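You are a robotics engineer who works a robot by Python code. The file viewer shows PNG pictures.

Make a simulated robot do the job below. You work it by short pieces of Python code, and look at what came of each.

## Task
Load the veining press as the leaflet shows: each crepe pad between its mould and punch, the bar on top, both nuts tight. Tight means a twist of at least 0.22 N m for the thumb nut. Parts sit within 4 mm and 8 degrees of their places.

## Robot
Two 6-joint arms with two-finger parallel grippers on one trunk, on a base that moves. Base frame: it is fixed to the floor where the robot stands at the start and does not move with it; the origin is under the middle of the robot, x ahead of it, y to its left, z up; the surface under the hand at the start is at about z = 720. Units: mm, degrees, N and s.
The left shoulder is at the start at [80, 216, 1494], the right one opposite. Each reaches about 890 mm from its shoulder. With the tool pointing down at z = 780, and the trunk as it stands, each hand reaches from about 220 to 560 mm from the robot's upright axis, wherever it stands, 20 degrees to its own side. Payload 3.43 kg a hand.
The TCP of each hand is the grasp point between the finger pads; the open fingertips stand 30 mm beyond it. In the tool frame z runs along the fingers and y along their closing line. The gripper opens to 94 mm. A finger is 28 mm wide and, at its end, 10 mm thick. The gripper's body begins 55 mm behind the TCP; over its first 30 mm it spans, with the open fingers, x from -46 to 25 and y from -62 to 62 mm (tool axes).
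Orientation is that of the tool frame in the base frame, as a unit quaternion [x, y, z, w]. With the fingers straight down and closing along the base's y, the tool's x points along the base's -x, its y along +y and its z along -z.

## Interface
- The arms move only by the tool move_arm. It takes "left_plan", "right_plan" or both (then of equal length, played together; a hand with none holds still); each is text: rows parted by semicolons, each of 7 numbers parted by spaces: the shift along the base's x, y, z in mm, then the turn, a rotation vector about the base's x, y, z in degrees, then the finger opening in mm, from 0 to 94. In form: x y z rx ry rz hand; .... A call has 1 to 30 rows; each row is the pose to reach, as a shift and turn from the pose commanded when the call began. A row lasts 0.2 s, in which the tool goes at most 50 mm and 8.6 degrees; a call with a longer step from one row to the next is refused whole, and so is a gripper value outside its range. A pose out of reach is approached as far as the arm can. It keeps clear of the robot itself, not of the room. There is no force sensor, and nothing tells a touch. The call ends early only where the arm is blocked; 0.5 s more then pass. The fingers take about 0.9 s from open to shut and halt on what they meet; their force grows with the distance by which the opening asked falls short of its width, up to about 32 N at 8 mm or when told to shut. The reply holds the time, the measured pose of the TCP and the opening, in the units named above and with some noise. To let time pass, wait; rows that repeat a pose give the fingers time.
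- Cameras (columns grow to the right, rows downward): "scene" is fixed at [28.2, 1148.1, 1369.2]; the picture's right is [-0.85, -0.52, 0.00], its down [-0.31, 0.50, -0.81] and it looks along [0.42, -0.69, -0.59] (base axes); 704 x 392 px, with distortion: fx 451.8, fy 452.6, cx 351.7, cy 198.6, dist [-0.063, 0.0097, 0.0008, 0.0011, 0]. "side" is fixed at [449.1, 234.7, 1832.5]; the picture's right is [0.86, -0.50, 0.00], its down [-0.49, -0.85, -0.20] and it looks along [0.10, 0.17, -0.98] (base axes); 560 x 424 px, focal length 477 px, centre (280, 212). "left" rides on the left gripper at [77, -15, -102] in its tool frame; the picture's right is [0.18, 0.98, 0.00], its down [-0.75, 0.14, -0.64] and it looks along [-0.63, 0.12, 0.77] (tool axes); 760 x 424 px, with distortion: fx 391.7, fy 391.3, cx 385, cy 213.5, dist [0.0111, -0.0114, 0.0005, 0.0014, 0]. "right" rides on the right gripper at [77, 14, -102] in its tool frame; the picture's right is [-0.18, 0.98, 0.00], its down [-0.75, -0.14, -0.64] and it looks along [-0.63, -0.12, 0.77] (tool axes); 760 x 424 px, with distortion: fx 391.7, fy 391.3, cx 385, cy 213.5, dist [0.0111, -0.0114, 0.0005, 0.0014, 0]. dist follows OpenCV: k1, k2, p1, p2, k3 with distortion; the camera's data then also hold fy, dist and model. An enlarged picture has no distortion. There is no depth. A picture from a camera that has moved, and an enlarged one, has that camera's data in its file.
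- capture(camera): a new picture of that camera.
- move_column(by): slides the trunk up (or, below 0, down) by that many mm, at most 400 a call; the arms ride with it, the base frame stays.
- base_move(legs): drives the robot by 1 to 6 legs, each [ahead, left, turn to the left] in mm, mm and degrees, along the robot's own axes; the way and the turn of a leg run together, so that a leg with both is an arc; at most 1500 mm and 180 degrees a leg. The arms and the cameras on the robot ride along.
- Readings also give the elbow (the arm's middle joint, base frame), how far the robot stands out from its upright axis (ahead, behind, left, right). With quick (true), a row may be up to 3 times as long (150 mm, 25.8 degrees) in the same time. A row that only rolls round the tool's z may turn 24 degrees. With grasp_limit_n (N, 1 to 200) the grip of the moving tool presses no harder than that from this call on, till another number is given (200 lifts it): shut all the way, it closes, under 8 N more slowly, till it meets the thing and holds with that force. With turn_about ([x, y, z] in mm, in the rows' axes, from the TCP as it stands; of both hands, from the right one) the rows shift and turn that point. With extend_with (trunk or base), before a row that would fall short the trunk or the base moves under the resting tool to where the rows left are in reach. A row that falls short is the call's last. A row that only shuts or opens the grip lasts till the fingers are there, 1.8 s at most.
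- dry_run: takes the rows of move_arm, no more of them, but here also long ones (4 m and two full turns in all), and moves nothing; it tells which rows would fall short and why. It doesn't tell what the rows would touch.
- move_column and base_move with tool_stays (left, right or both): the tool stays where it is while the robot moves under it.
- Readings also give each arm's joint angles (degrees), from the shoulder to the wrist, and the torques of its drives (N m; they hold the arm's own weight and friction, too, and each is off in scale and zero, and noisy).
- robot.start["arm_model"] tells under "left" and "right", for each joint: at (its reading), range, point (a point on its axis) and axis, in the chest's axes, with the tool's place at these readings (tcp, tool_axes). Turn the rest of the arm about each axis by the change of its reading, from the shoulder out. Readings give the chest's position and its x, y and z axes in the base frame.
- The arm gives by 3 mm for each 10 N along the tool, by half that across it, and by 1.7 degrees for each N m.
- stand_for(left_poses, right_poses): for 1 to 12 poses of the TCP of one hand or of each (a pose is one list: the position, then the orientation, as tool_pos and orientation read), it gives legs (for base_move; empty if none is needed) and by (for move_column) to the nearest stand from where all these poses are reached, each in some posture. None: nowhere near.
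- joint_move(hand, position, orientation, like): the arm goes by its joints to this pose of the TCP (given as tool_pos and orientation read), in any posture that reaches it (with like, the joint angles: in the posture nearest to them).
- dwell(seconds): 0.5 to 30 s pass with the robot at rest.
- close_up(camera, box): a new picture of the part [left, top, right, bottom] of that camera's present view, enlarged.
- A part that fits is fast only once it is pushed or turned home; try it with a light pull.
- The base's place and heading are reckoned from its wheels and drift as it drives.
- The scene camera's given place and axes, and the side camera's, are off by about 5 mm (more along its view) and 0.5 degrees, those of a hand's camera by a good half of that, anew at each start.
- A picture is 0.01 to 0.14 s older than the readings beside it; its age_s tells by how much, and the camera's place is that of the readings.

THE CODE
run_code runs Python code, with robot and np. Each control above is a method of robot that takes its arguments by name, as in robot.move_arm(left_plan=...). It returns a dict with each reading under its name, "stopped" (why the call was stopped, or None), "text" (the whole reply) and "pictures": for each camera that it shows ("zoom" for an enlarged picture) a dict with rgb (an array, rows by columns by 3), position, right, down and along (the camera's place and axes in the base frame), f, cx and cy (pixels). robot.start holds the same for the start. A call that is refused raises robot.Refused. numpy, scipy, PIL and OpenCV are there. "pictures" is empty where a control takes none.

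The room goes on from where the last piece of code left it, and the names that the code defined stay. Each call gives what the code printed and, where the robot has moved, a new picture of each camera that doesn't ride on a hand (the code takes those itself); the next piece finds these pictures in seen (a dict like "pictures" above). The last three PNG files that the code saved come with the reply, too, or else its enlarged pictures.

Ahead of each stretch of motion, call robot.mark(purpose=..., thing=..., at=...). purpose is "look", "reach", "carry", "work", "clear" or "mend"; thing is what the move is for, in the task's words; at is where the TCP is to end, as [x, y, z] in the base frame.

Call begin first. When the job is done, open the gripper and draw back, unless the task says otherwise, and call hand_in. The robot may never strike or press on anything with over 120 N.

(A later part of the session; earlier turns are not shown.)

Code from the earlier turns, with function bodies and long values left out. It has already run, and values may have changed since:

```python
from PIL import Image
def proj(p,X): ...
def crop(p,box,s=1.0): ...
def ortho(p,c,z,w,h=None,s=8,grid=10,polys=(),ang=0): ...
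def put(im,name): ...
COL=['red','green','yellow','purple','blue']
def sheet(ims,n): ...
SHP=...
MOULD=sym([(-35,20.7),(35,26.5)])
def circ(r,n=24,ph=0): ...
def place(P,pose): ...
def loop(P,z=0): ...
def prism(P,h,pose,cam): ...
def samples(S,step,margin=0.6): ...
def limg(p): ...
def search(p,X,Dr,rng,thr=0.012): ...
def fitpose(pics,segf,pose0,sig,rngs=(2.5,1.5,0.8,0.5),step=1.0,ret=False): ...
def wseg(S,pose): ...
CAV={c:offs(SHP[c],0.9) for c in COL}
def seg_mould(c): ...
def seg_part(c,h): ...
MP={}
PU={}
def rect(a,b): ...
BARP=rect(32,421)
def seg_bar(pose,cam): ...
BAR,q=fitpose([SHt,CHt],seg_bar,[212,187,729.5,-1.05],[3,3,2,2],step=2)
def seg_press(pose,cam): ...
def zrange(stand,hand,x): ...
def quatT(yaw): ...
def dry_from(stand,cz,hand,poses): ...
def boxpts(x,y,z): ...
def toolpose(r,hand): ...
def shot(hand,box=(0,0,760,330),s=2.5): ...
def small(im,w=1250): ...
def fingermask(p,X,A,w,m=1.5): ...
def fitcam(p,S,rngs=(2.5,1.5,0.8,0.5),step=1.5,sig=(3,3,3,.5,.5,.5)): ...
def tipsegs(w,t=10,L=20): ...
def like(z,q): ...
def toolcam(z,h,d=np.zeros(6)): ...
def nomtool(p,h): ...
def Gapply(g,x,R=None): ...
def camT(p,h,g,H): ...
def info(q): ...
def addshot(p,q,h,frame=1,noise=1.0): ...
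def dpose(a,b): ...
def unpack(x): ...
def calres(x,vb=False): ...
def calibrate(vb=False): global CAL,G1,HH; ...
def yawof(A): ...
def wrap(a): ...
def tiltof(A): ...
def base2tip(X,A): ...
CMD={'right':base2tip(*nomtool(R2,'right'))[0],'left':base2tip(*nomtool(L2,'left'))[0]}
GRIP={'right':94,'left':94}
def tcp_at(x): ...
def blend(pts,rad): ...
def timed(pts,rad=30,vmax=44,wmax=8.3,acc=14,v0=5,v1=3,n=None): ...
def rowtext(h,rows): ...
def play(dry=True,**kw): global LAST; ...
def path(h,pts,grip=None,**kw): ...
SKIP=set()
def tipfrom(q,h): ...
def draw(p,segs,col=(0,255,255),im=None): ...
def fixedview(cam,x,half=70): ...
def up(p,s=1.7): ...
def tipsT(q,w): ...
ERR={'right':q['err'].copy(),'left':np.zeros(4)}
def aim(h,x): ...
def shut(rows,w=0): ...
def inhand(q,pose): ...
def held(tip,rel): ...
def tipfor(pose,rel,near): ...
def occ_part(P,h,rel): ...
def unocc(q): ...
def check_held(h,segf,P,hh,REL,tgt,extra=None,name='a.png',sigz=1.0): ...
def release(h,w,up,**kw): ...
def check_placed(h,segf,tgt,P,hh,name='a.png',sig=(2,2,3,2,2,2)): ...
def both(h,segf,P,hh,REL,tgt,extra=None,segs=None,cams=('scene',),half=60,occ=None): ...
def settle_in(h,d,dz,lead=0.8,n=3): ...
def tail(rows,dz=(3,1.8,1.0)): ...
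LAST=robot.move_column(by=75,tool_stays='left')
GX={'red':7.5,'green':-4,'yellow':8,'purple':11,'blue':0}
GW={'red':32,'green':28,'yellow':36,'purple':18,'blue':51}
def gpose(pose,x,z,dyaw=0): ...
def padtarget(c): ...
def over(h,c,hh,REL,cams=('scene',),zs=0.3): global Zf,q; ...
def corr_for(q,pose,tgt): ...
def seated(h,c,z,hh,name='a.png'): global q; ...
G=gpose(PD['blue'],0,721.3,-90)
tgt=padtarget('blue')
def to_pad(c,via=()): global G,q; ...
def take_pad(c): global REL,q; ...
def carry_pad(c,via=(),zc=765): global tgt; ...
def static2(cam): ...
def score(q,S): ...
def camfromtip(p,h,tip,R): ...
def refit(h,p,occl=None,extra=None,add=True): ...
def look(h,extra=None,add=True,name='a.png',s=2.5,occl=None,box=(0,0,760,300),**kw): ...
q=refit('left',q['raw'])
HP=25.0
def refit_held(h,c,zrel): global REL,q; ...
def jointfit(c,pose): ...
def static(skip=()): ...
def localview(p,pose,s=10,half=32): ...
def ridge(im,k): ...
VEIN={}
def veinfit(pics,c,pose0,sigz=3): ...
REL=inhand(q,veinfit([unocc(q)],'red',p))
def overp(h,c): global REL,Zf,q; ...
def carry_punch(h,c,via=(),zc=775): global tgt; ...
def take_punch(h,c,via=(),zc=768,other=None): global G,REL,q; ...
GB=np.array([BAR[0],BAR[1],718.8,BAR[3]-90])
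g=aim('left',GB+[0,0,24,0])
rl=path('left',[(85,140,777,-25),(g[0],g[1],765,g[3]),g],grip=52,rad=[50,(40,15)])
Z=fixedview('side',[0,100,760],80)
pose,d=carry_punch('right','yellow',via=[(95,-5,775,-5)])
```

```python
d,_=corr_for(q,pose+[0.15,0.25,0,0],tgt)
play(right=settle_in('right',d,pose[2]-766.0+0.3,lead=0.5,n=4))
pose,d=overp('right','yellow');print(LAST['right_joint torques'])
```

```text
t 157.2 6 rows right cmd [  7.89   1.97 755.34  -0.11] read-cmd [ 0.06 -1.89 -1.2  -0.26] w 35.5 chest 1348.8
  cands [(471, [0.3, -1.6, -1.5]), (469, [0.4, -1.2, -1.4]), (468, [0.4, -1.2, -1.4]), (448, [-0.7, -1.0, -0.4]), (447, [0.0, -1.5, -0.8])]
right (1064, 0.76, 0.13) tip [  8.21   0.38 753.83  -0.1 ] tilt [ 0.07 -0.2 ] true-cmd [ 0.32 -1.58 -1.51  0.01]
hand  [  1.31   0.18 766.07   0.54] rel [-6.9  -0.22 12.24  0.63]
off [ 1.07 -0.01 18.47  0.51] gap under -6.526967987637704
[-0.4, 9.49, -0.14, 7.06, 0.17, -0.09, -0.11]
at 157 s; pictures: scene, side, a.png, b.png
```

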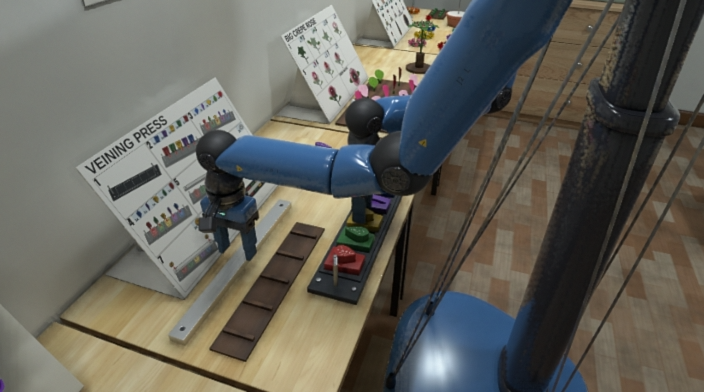

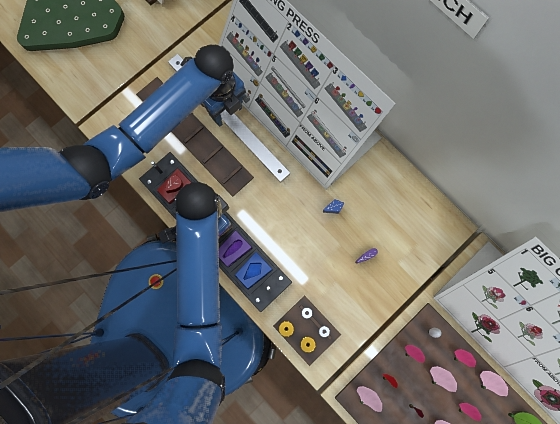

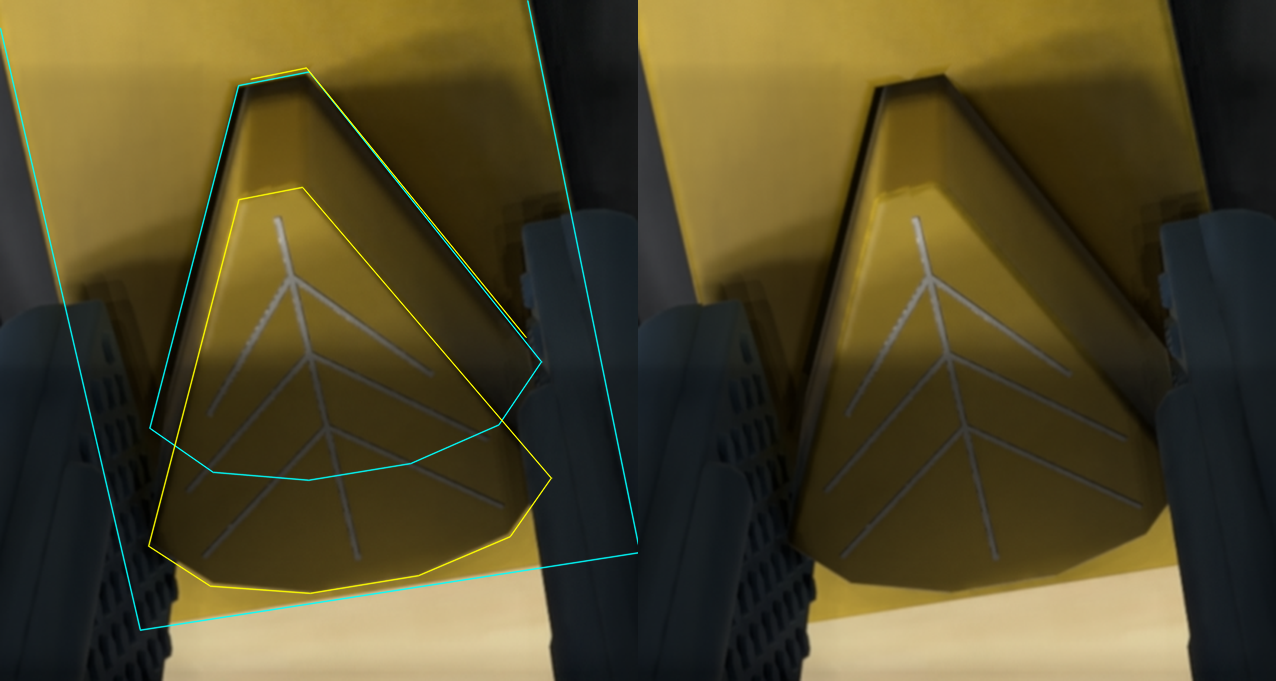

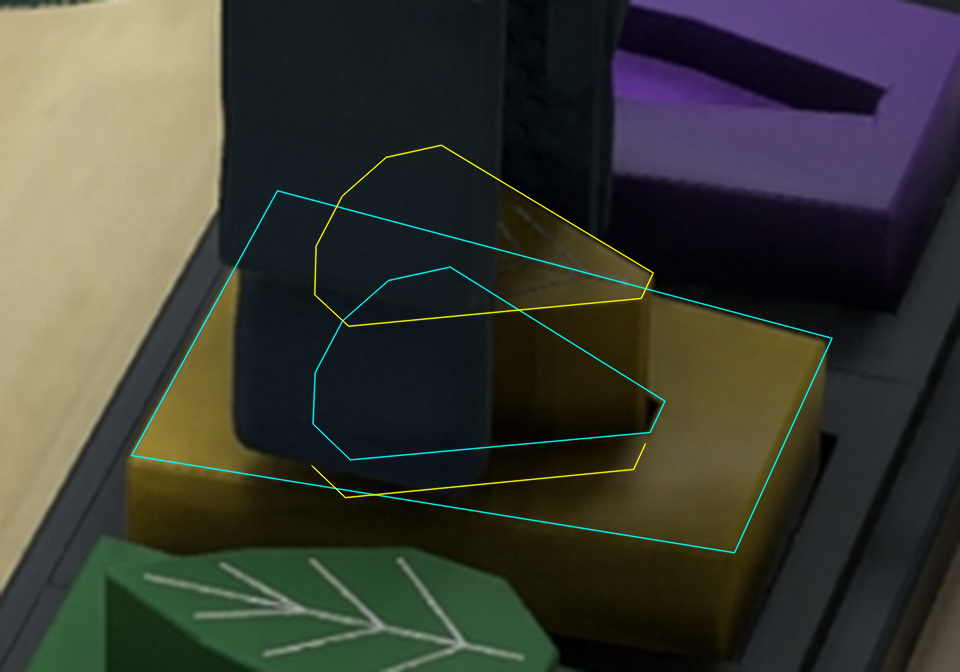

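```python
robot.mark(purpose='clear',thing='yellow punch',at=tcp_at(CMD['right']+[0,0,21,0]))
play(right=release('right',48,21))
SKIP.add('cyellow')
ERR['right']=np.array([0.3,-1.5,-1.3,0])
take_punch('right','purple',via=[(85,-50,777,-3)],zc=770)
Z=fixedview('side',[0,-68,760],110)
c='yellow';PU[c]=veinfit([Z],c,np.r_[MP[c][:2],766.0,0],sigz=0.05);SKIP.discard('u'+c);print(PU[c])
for c in('yellow','purple','blue'):
    pm,s=fitpose([Z],lambda a,b:loop(MOULD) if c=='yellow' else np.r_[loop(MOULD,-.4),loop(CAV[c])],MP[c],[1,1,.01,1],rngs=(1.5,.8,.5));print(c,'mould',pm,MP[c])
assert abs(LAST['right_grip_width']-18)<2
ERR['right']=np.array([0.0,-1.5,-1.3,-0.1])
pose,d=carry_punch('right','purple',via=[(100,-70,775,-3)])
```

```text
t 158.8 4 rows right cmd [  7.89   1.97 776.34  -0.11] read-cmd [ 0.46 -1.27 -0.81 -0.26] w 48.7 chest 1348.8
t 164.1 14 rows right cmd [ 225.73 -290.5   729.6   -13.  ] read-cmd [-2.12 -0.58  0.07  0.01] w 17.4 chest 1348.8
[ 217.65 -290.05  738.25  -14.05] rel [-8.61 -0.01  9.95 -0.94]
[  1.28   0.71 766.     0.43]
yellow mould [  0.49  -0.11 747.6    0.04] [  0.24   0.18 747.6    0.03]
purple mould [ -0.26 -67.71 747.6    0.14] [ -0.16 -67.86 747.6   -0.11]
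blue mould [  -0.02 -136.08  747.6    -0.05] [  -0.19 -136.34  747.6    -0.1 ]
t 167.6 16 rows right cmd [  8.44 -66.22 767.15   0.93] read-cmd [-1.28  0.24 -3.23  0.1 ] w 17.4 chest 1348.8
  cands [(432, [-1.7, -0.9, -3.5]), (406, [-2.1, -0.9, -2.6]), (404, [-2.1, -0.9, -2.5]), (287, [-0.3, -1.2, -1.8]), (265, [0.6, -1.7, -3.1])]
right (990, 0.85, 0.09) tip [  6.68 -67.17 763.69   1.24] tilt [-0.05 -0.38] true-cmd [-1.76 -0.94 -3.46  0.31]
hand  [ -1.98 -67.34 773.66   0.31] rel [-8.67  0.01  9.97 -0.93]
off [-1.82  0.52 26.06  0.42] gap under 1.059727054484597
at 168 s; pictures: scene, side, a.png, b.png
```

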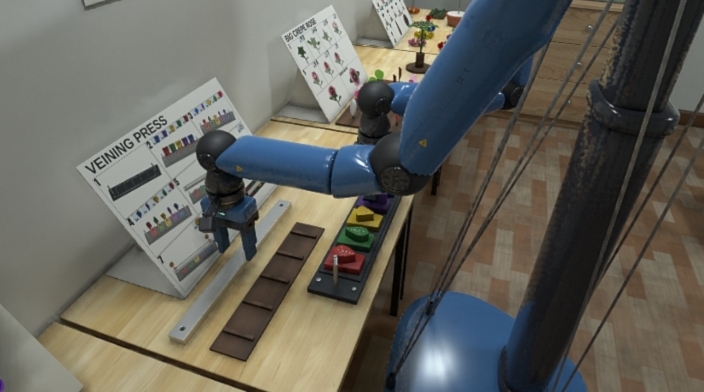

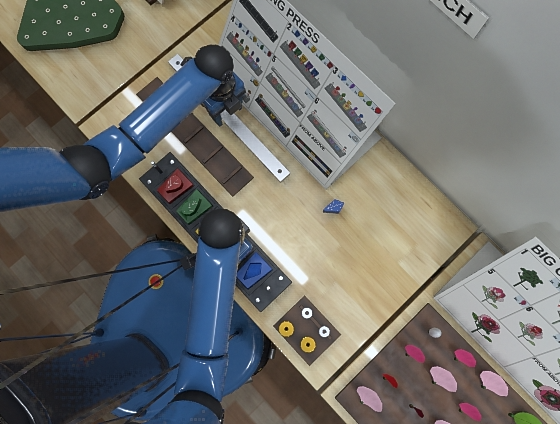

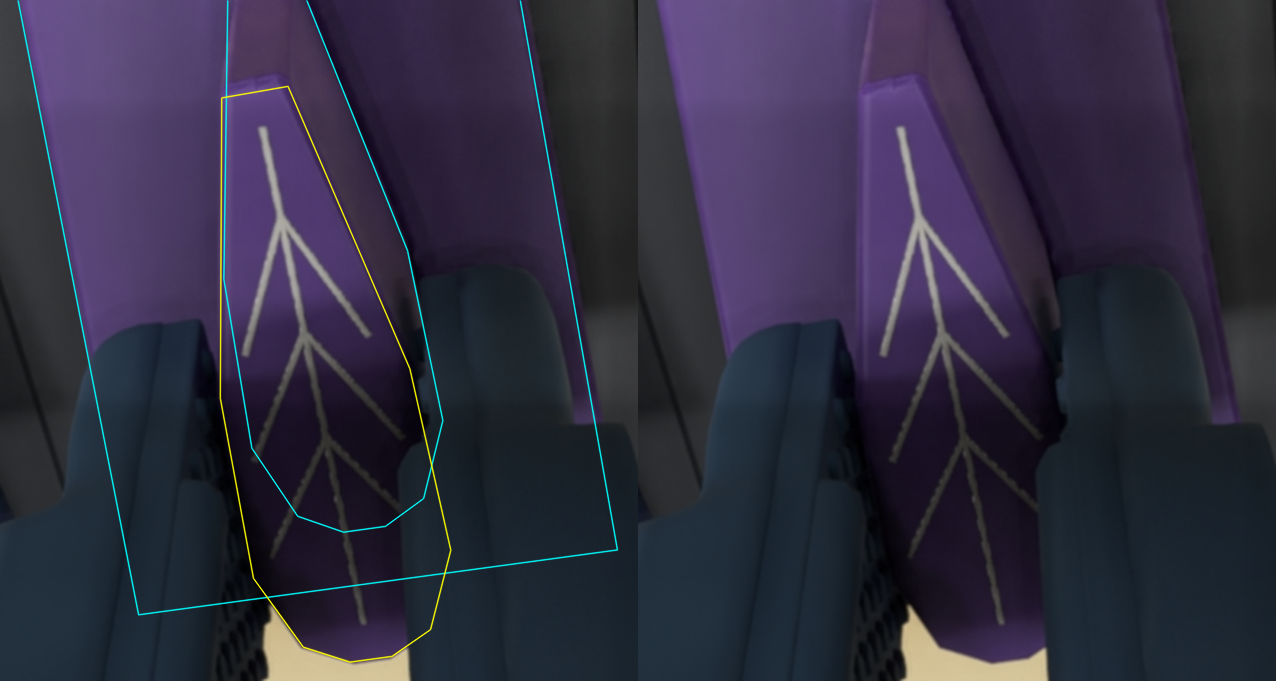

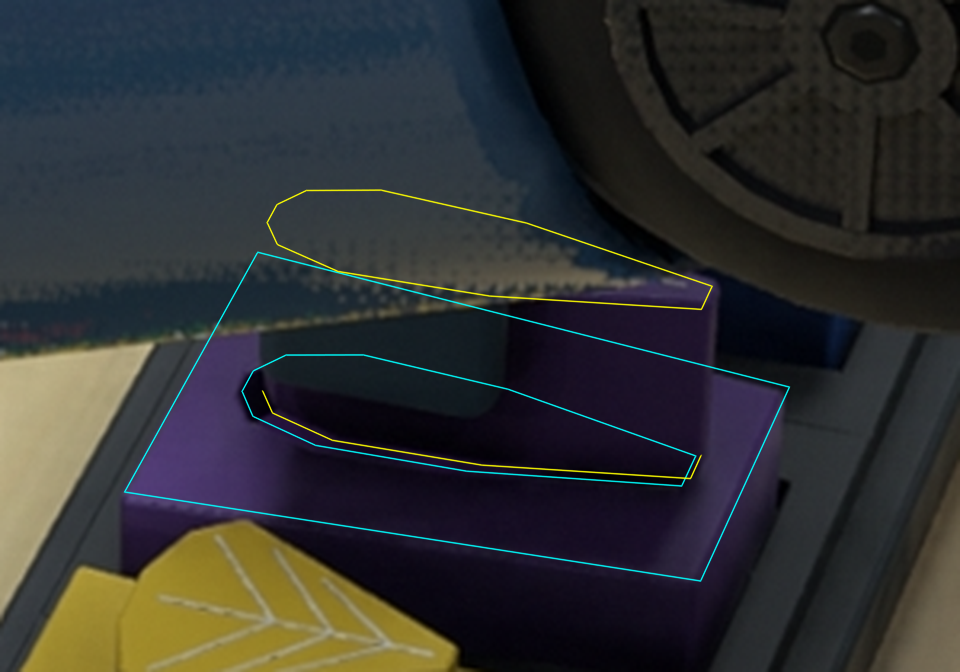

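```python
VEIN['purple']=VEIN['purple']+[0.35,0];REL[0]-=0.35
c=CMD['right'];t=c+[0.9,-0.3,-0.9,-0.3]
play(right=[np.r_[c+(t-c)*f,0] for f in(0.5,1)])
pose,d=overp('right','purple')
```

```text
t 168.2 2 rows right cmd [  9.34 -66.52 766.25   0.63] read-cmd [-1.11 -0.46 -2.22  0.04] w 17.4 chest 1348.8
  cands [(425, [-1.3, -1.3, -2.9]), (412, [-1.6, -1.2, -2.1]), (408, [-1.6, -1.2, -2.1]), (401, [-1.2, -1.2, -2.4]), (380, [-1.6, -1.3, -2.0])]
right (949, 0.83, 0.1) tip [  8.09 -67.79 763.32   0.76] tilt [-0.05 -0.34] true-cmd [-1.25 -1.27 -2.93  0.12]
hand  [ -0.93 -67.91 773.28  -0.17] rel [-9.02  0.    9.97 -0.92]
off [-0.77 -0.05 25.68 -0.06] gap under 0.6817405311758193
at 168 s; pictures: scene, side, a.png, b.png
```

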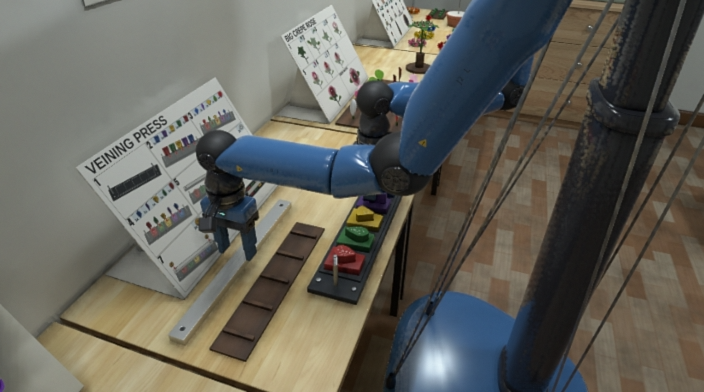

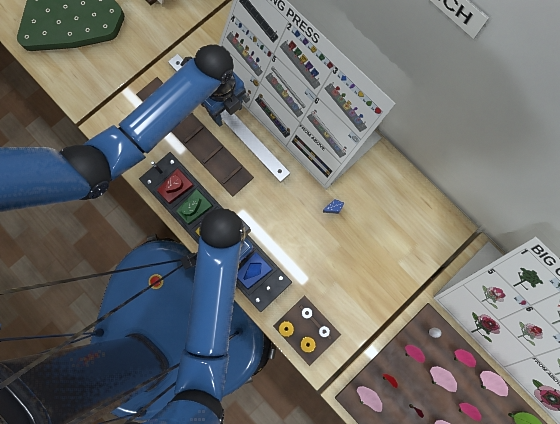

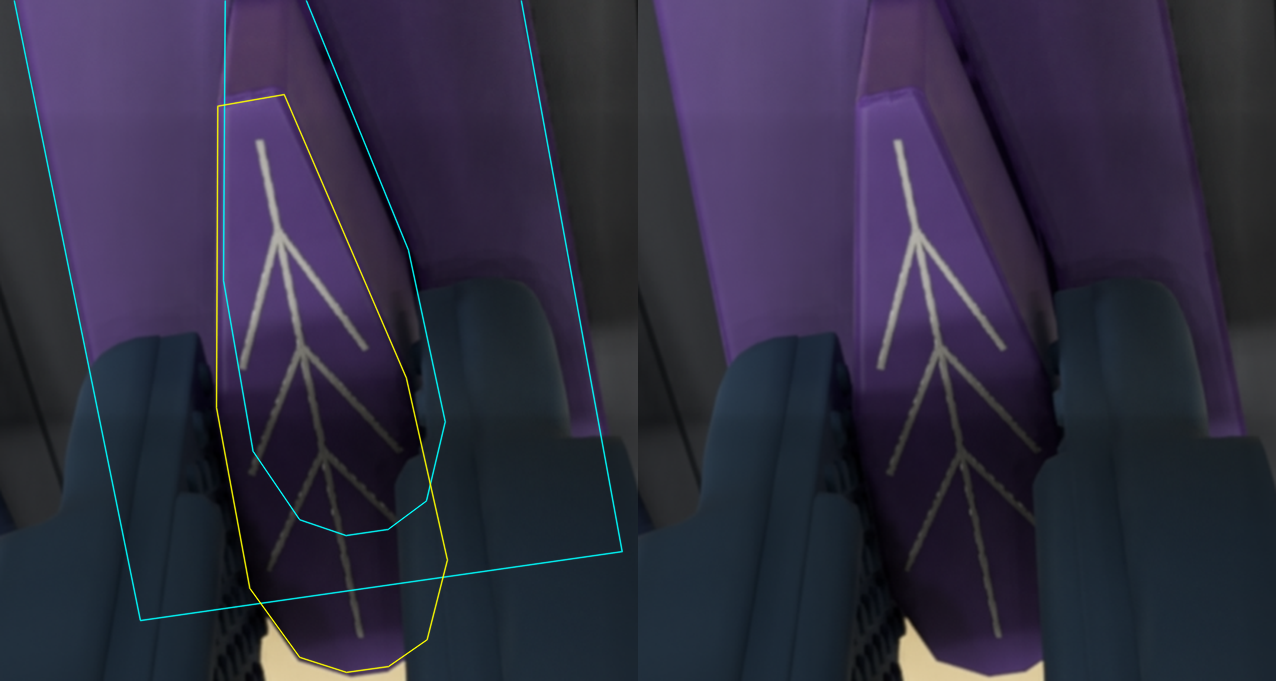

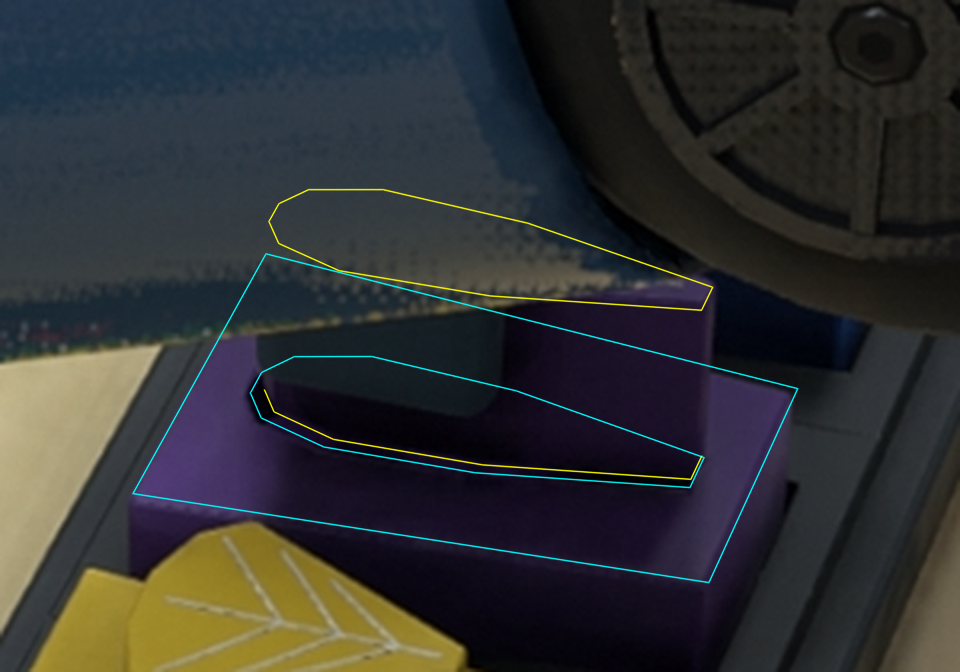

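```python
play(right=settle_in('right',[-0.4,0,0,0],pose[2]-766.0+1.2,lead=0.4,n=4))
pose,d=overp('right','purple');print(LAST['right_joint torques'])
```

```text
t 169.9 6 rows right cmd [  9.74 -66.52 757.77   0.63] read-cmd [-0.22 -0.67 -2.25  0.04] w 17.4 chest 1348.8
  cands [(461, [-1.0, -0.6, -1.8]), (458, [-1.6, -0.4, -0.9]), (457, [-1.0, -0.6, -1.8]), (457, [-1.6, -0.5, -0.9]), (451, [-1.6, -0.5, -0.9])]
right (1017, 0.9, 0.09) tip [  8.74 -67.1  755.99   0.61] tilt [-0.09 -0.14] true-cmd [-1.   -0.58 -1.78 -0.02]
hand  [ -0.2  -67.21 765.96  -0.3 ] rel [-8.95 -0.01  9.97 -0.9 ]
off [-0.04  0.65 18.36 -0.19] gap under -6.64202970274107
[-1.28, 7.32, 0.04, 7.14, 0.21, -0.01, -0.05]
at 170 s; pictures: scene, side, a.png, b.png
```

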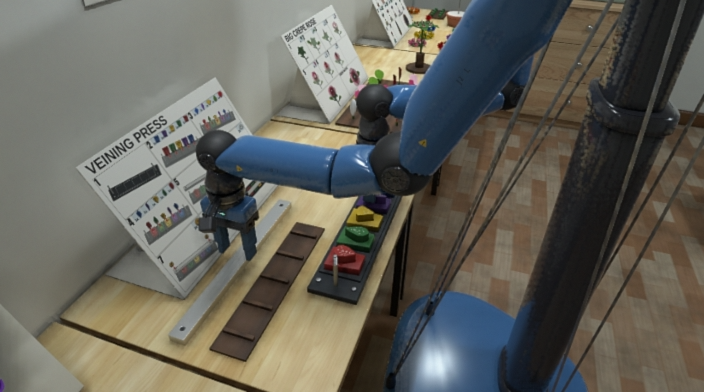

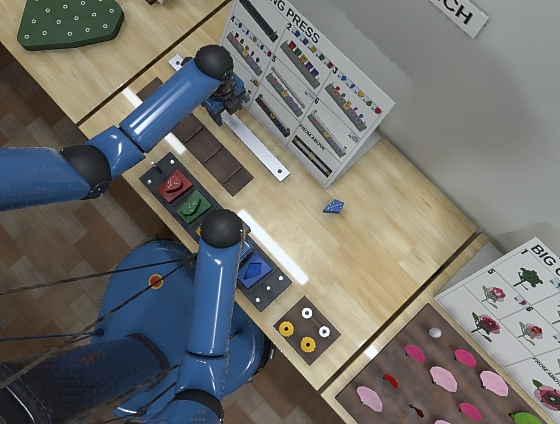

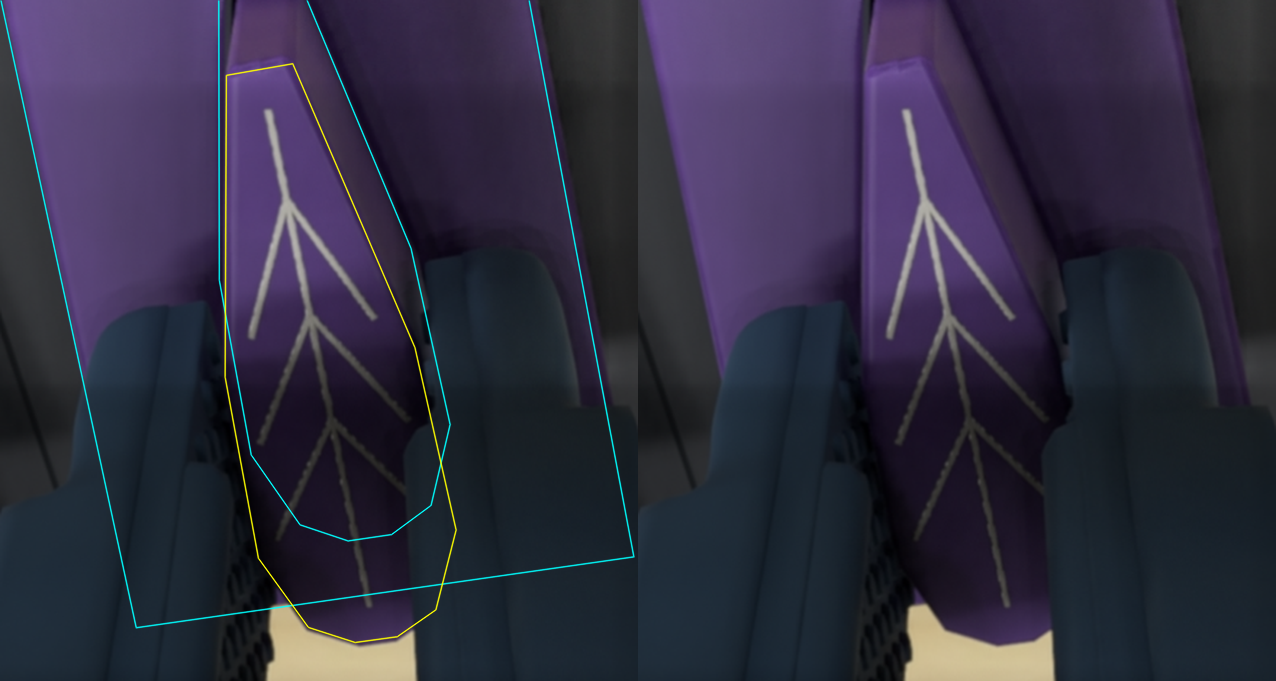

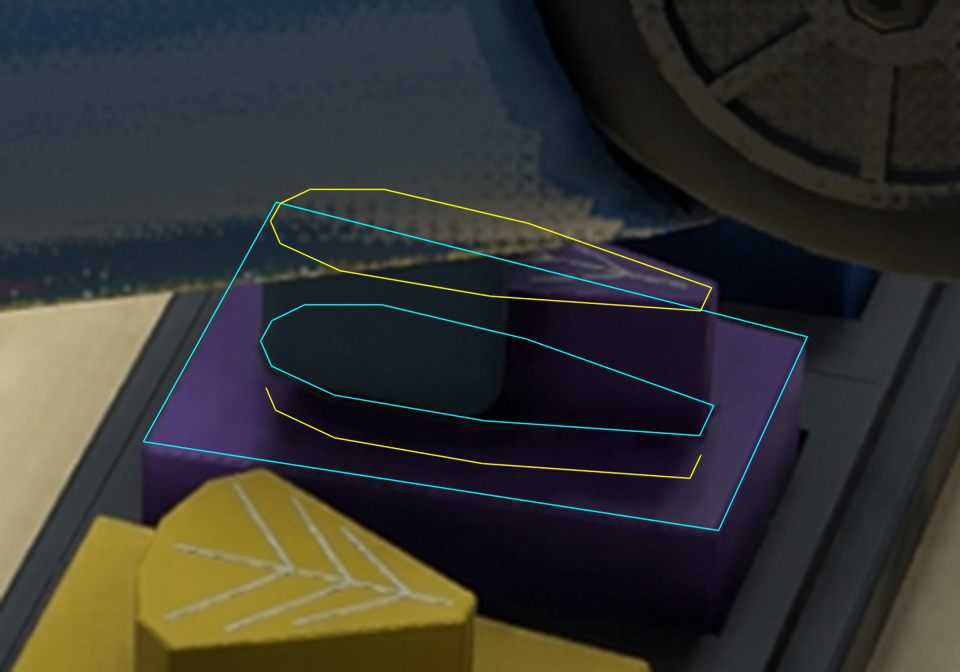

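```python
robot.mark(purpose='clear',thing='purple punch',at=tcp_at(CMD['right']+[0,0,20,0]))
play(right=release('right',34,20))
SKIP.add('cpurple')
ERR['right']=np.array([0.0,-1.3,-0.8,0])
take_punch('right','blue',via=[(80,-100,778,-5)],zc=768)
Z=fixedview('side',[0,-68,760],110)
c='purple';PU[c]=veinfit([Z],c,np.r_[MP[c][:2],766.0,0],sigz=0.05);SKIP.discard('u'+c);print(PU[c])
assert abs(LAST['right_grip_width']-32)<2
im=np.array(Image.open('a.png'));put(im,'c.png')
ERR['right']=np.array([-0.6,-1.2,-2.0,0.0])
pose,d=carry_punch('right','blue',via=[(110,-136,776,-5)],zc=776)
```

```text
t 171.4 4 rows right cmd [  9.74 -66.52 777.77   0.63] read-cmd [-0.21 -2.72 -1.94  0.04] w 33.6 chest 1348.8
t 175.9 12 rows right cmd [ 246.37 -155.87  729.1   -24.44] read-cmd [ 0.31 -1.58 -1.36 -0.14] w 31.5 chest 1348.8
[ 240.82 -154.87  739.96  -24.35] rel [-6.   -0.21 11.66  0.1 ]
[ -0.87 -66.83 766.    -0.22]
t 179.1 14 rows right cmd [   6.41 -134.96  766.14   -0.21] read-cmd [-0.15 -2.47 -1.8  -0.27] w 31.5 chest 1348.8
  cands [(287, [-1.2, -1.7, -2.2]), (287, [-1.2, -1.7, -2.2]), (286, [-1.2, -1.7, -2.2]), (271, [-1.6, -2.0, -0.7]), (270, [-1.7, -2.0, -0.7])]
right (713, 0.75, 0.09) tip [   5.26 -136.67  763.95   -0.3 ] tilt [ 0.48 -0.35] true-cmd [-1.15 -1.71 -2.19 -0.09]
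hand  [  -0.74 -136.99  775.63   -0.15] rel [-6.   -0.35 11.68  0.15]
off [-0.55 -0.65 28.03 -0.05] gap under 3.0251138542392937
at 179 s; pictures: scene, side, c.png, a.png, b.png
```

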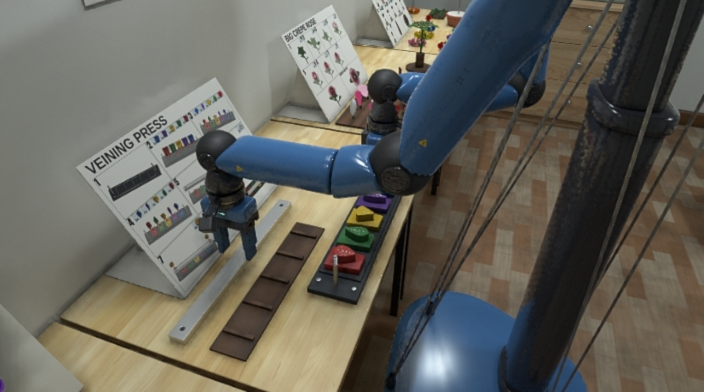

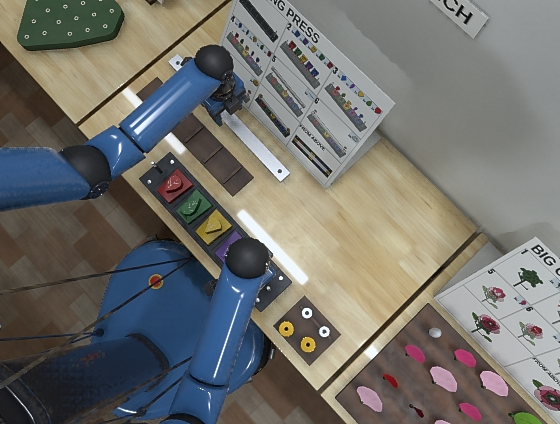

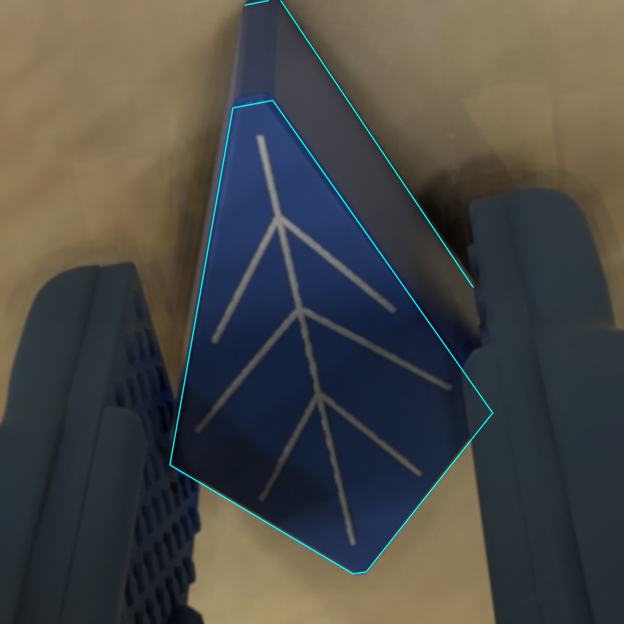

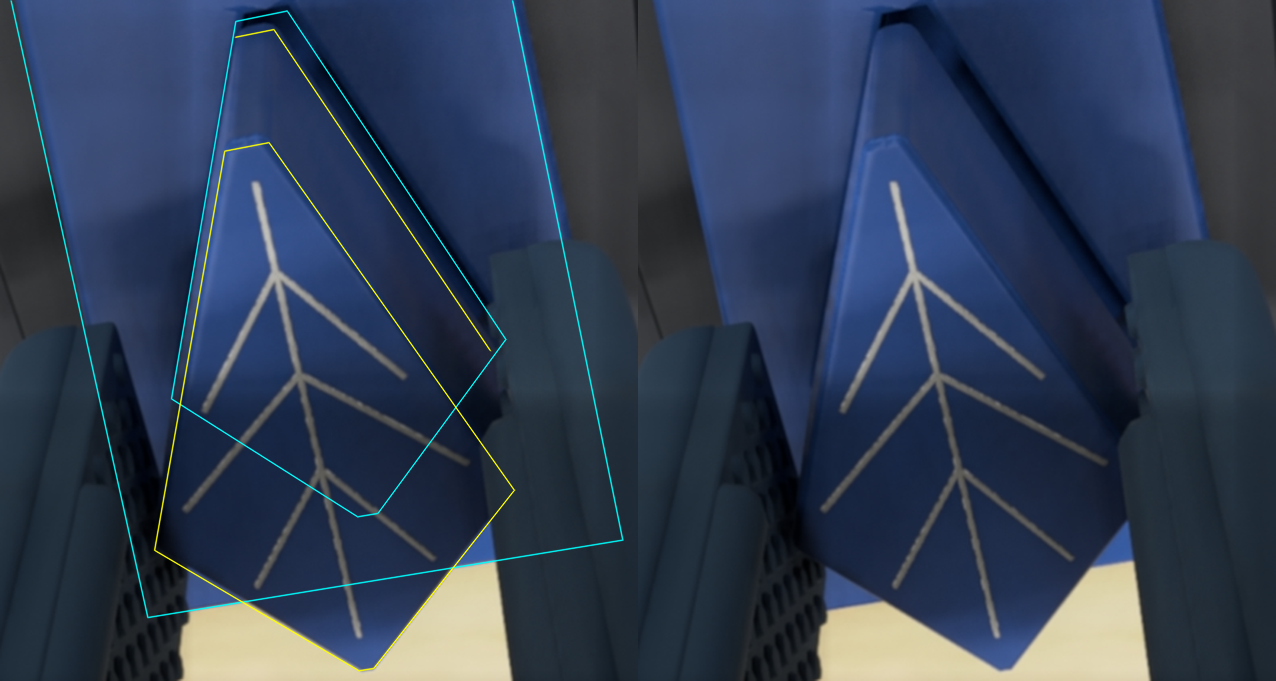

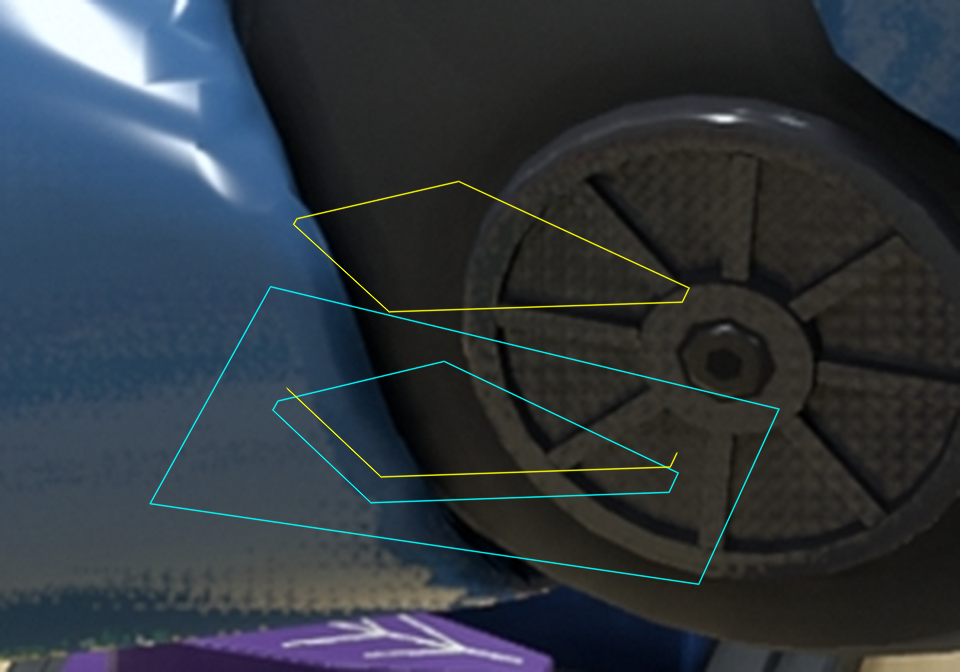

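```python
play(right=settle_in('right',[-0.45,-0.4,0,0],pose[2]-766.0+0.8,lead=1.2,n=4))
pose,d=overp('right','blue');print(LAST['right_joint torques'])
```

```text
t 180.7 6 rows right cmd [   6.86 -134.56  755.71   -0.21] read-cmd [ 0.47 -0.19 -2.   -0.27] w 31.5 chest 1348.8
  cands [(314, [-1.0, -1.1, -1.5]), (289, [-1.3, -1.4, -0.8]), (259, [-1.1, -1.1, -1.5]), (259, [-1.1, -1.2, -1.4]), (258, [-1.1, -1.1, -1.4])]
right (631, 0.84, 0.06) tip [   5.85 -135.66  754.18   -0.23] tilt [ 0.36 -0.21] true-cmd [-1.01 -1.1  -1.53 -0.02]
hand  [  -0.12 -135.98  765.85   -0.06] rel [-5.97 -0.35 11.67  0.17]
off [ 0.07  0.36 18.25  0.05] gap under -6.752129204922994
[-0.51, 4.72, -0.12, 6.91, 0.16, 0.11, -0.09]
at 181 s; pictures: scene, side, a.png, b.png
```

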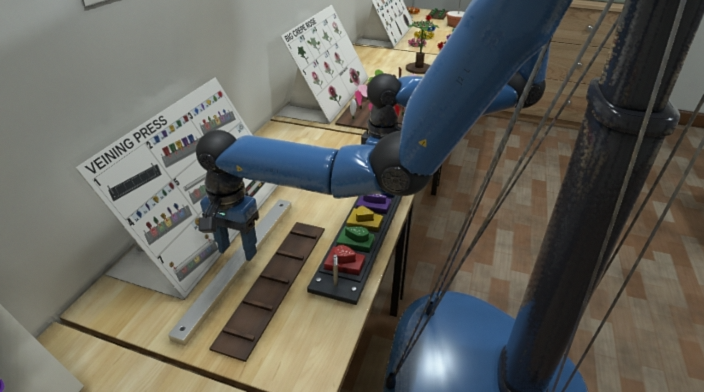

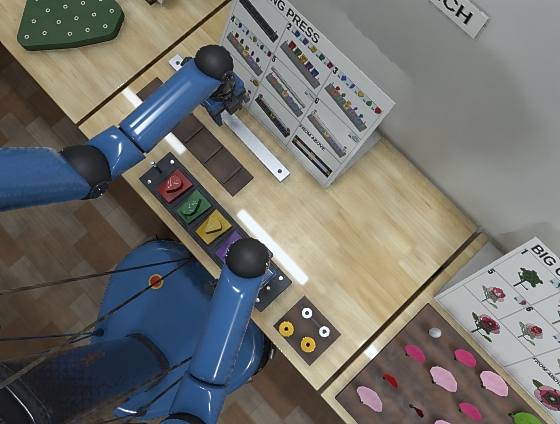

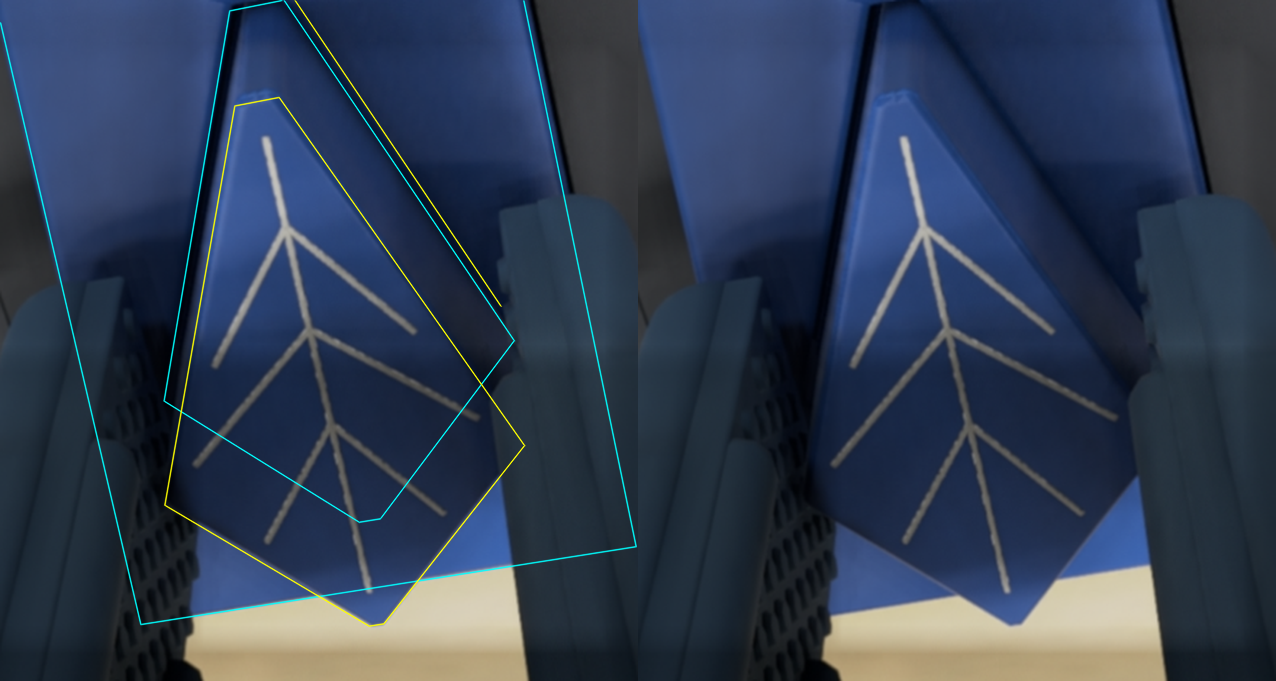

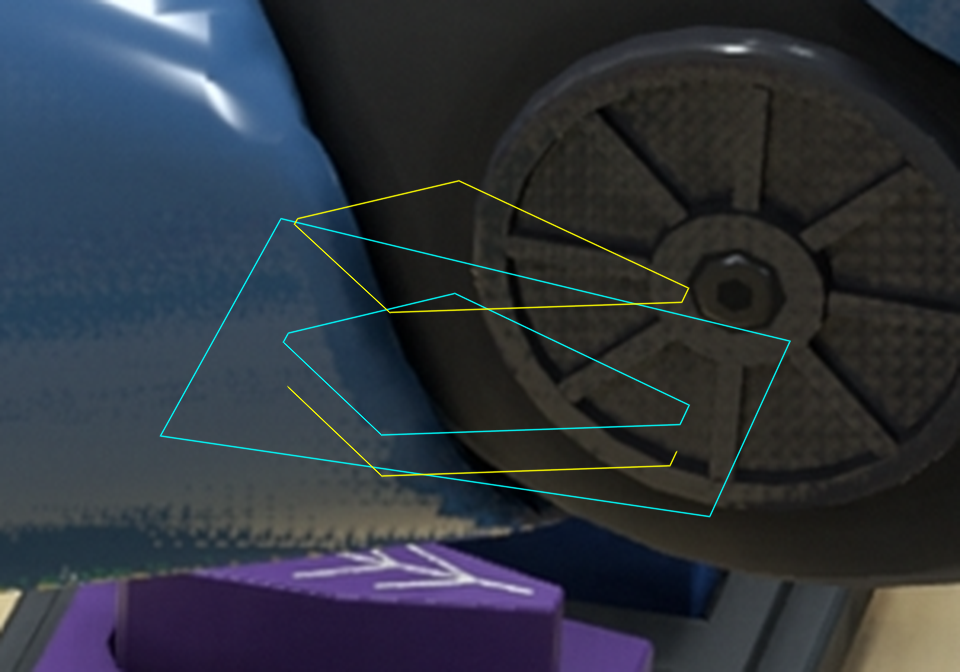

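```python
WAIT=np.array([26,-335,838,90.])
robot.mark(purpose='clear',thing='blue punch',at=tcp_at(WAIT))
c=CMD['right'].copy();GRIP['right']=44
rows=np.r_[[np.r_[c,44]],path('right',[(c[0],c[1],835,c[3]),WAIT],rad=[(22,30)])]
play(right=rows)
SKIP.add('cblue')
Z=fixedview('side',[0,-68,760],130);Zc=fixedview('scene',[0,40,760],130)
c='blue';PU[c]=veinfit([Z],c,np.r_[MP[c][:2],766.0,0],sigz=0.05);SKIP.discard('u'+c);print(PU[c])
for c in('red','green','yellow'):print(c,veinfit([fixedview('side',PU[c][:3],50),fixedview('scene',PU[c][:3],50)],c,PU[c]))
ERR['right']=np.array([0.3,-1.5,-1.0,0])
qr=look('right',name='b.png',add=False)
q=look('left',s=3,add=False);print(q['tip']-GB)
Z=fixedview('side',[0,0,755],230);put(ortho(Z,(0,0),766,440,110,s=2.9,polys=[place(SHP[c],MP[c]) for c in COL]),'c.png')
```

```text
t 185.2 18 rows right cmd [  26. -335.  838.   90.] read-cmd [ 0.28 -1.56 -0.96 -0.04] w 44.5 chest 1348.8
[   0.15 -135.88  766.     -0.09]
red [  0.41 135.76 766.51   0.21]
green [ -1.41  67.88 766.53   0.52]
yellow [  1.32   0.6  766.61   0.37]
  cands [(116, [0.7, -1.7, -1.7]), (116, [0.7, -1.8, -1.7]), (114, [0.6, -1.7, -1.5]), (83, [0.6, 2.2, -1.7]), (68, [0.5, -0.6, -2.1])]
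right (331, 0.98, 0.07) tip [  26.71 -336.73  836.25   89.94] tilt [ 0.06 -0.16] true-cmd [ 0.71 -1.73 -1.75 -0.06]
  cands [(167, [0.0, 0.3, -2.5]), (141, [0.7, 1.0, -0.7]), (139, [0.7, -2.0, -0.9]), (135, [-0.1, -0.7, -2.4]), (118, [-0.1, 1.2, -1.4])]
left (433, 1.0, 0.03) tip [211.75 187.21 741.57 -91.27] tilt [-0.15  0.22] true-cmd [ 0.03  0.3  -2.53 -0.16]
[ 0.33 -0.   22.77 -0.26]
at 185 s; pictures: scene, side, b.png, a.png, c.png
```

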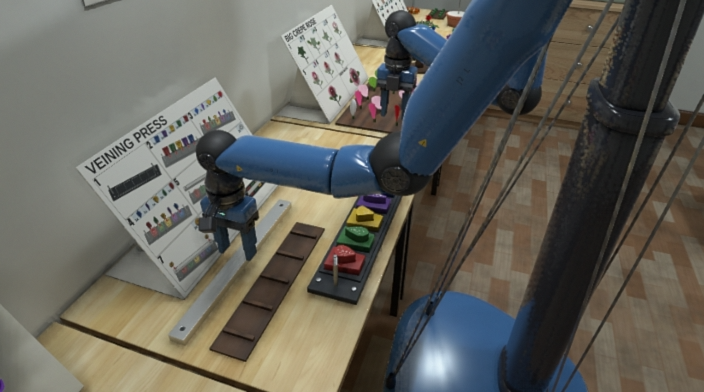

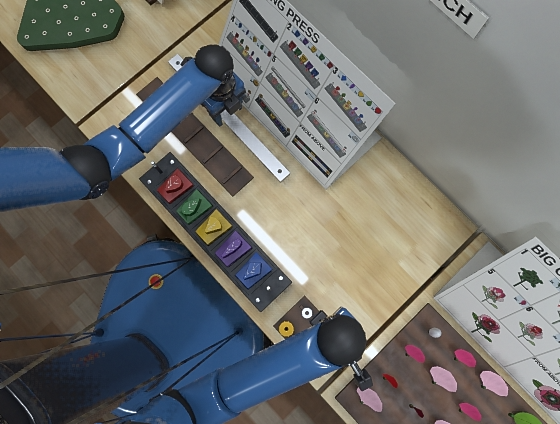

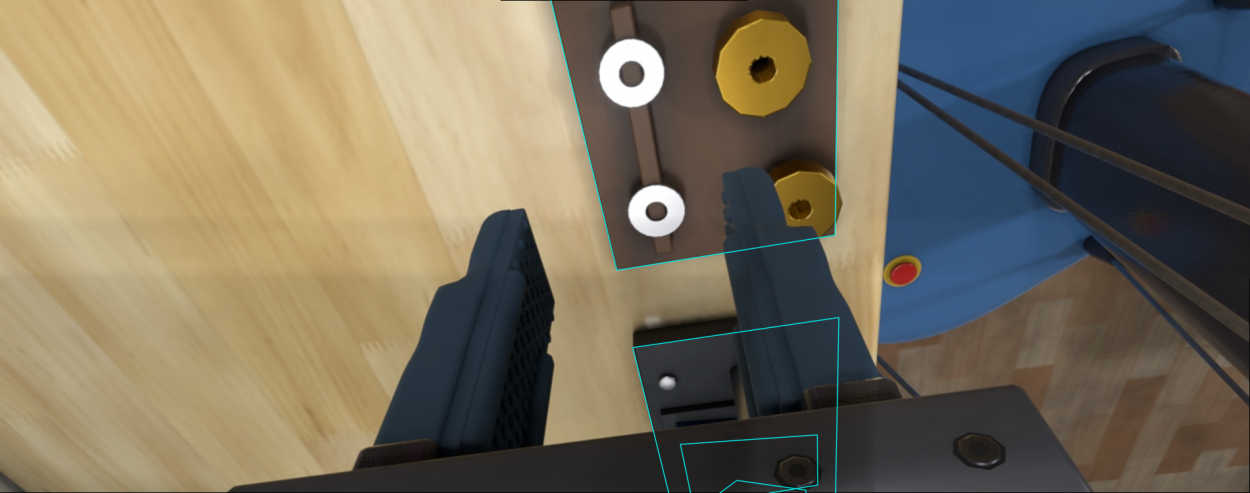

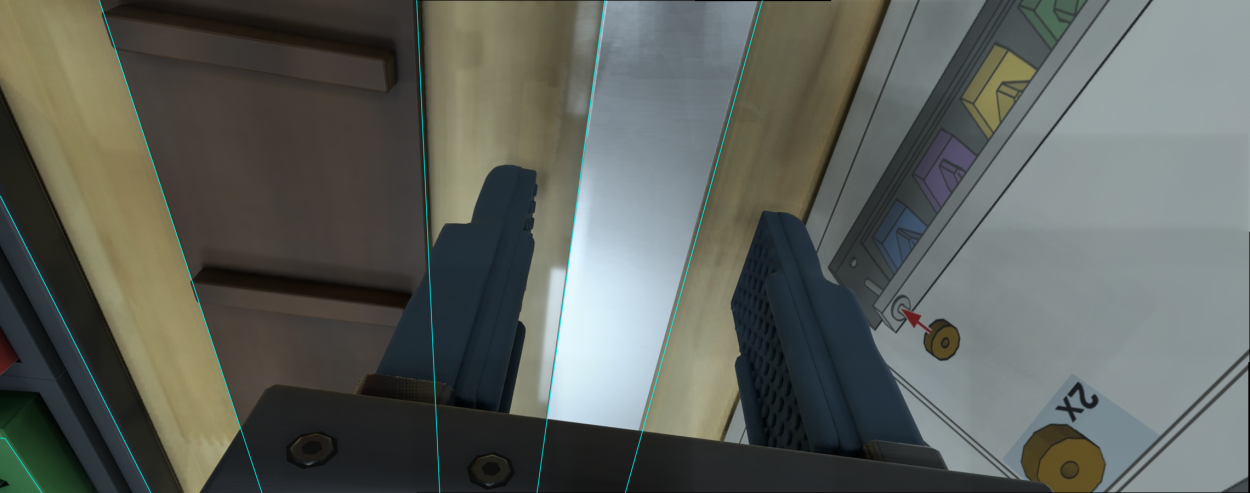

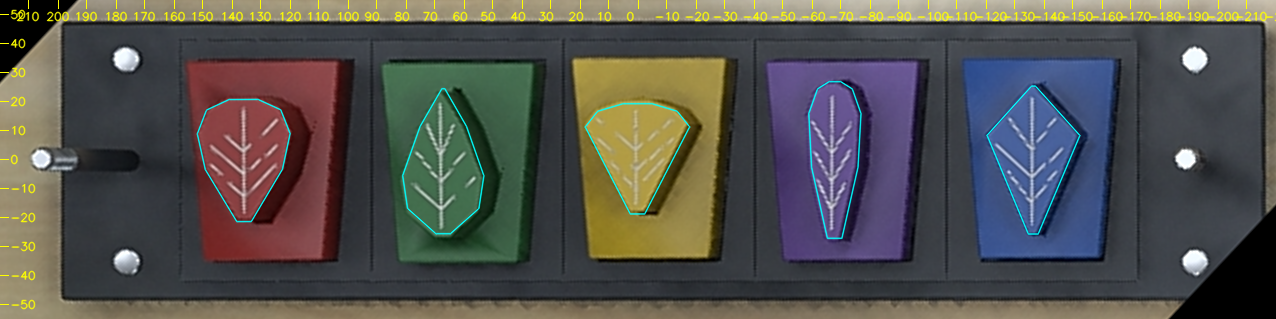

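```python
robot.mark(purpose='reach',thing='bar',at=tcp_at(GB))
g=CMD['left']-(q['tip']-GB)*[1,1,1,0.7]-[0,0,0.5,0]
play(left=shut(path('left',[g],acc=8,v0=4,v1=2)),grasp_limit_n=200)
print(LAST['left_joint torques'])
ZL=fixedview('side',place([[0,190.4]],BAR)[0],40);ZR=fixedview('side',place([[0,-190.4]],BAR)[0],40)
def holefit(pics,x,sigz=0.01,r=5.35):
    p,s=fitpose(pics,lambda a,b:loop(circ(r,24)),np.r_[x,0],[3,3,sigz,.01],rngs=(2.5,1.5,0.8,0.5),step=0.5);return p[:3],s
for Z,y in((ZL,190.4),(ZR,-190.4)):
    x=place([[0,y]],BAR)[0];print(x,holefit([Z],x))
put(sheet([ortho(Z,place([[0,y]],BAR)[0],BAR[2],60,s=8,polys=[place(BARP,BAR),place(circ(5.35)+[0,y],BAR)]) for Z,y in((ZL,190.4),(ZR,-190.4))],2),'a.png')
```

```text
t 187.3 5 rows left cmd [211.39 186.92 720.83 -90.93] read-cmd [-0.1  -0.41 -0.48 -0.16] w 31.9 chest 1348.8
[0.46, 10.59, 0.12, 9.93, -0.07, -0.06, -0.04]
[214.78 377.59 730.14] (array([214.47, 376.86, 730.14]), (24, 0.75, 0.12))
[208.06  -3.15 730.14] (array([207.66,  -3.56, 730.14]), (24, 0.75, 0.12))
at 187 s; pictures: scene, side, a.png
```

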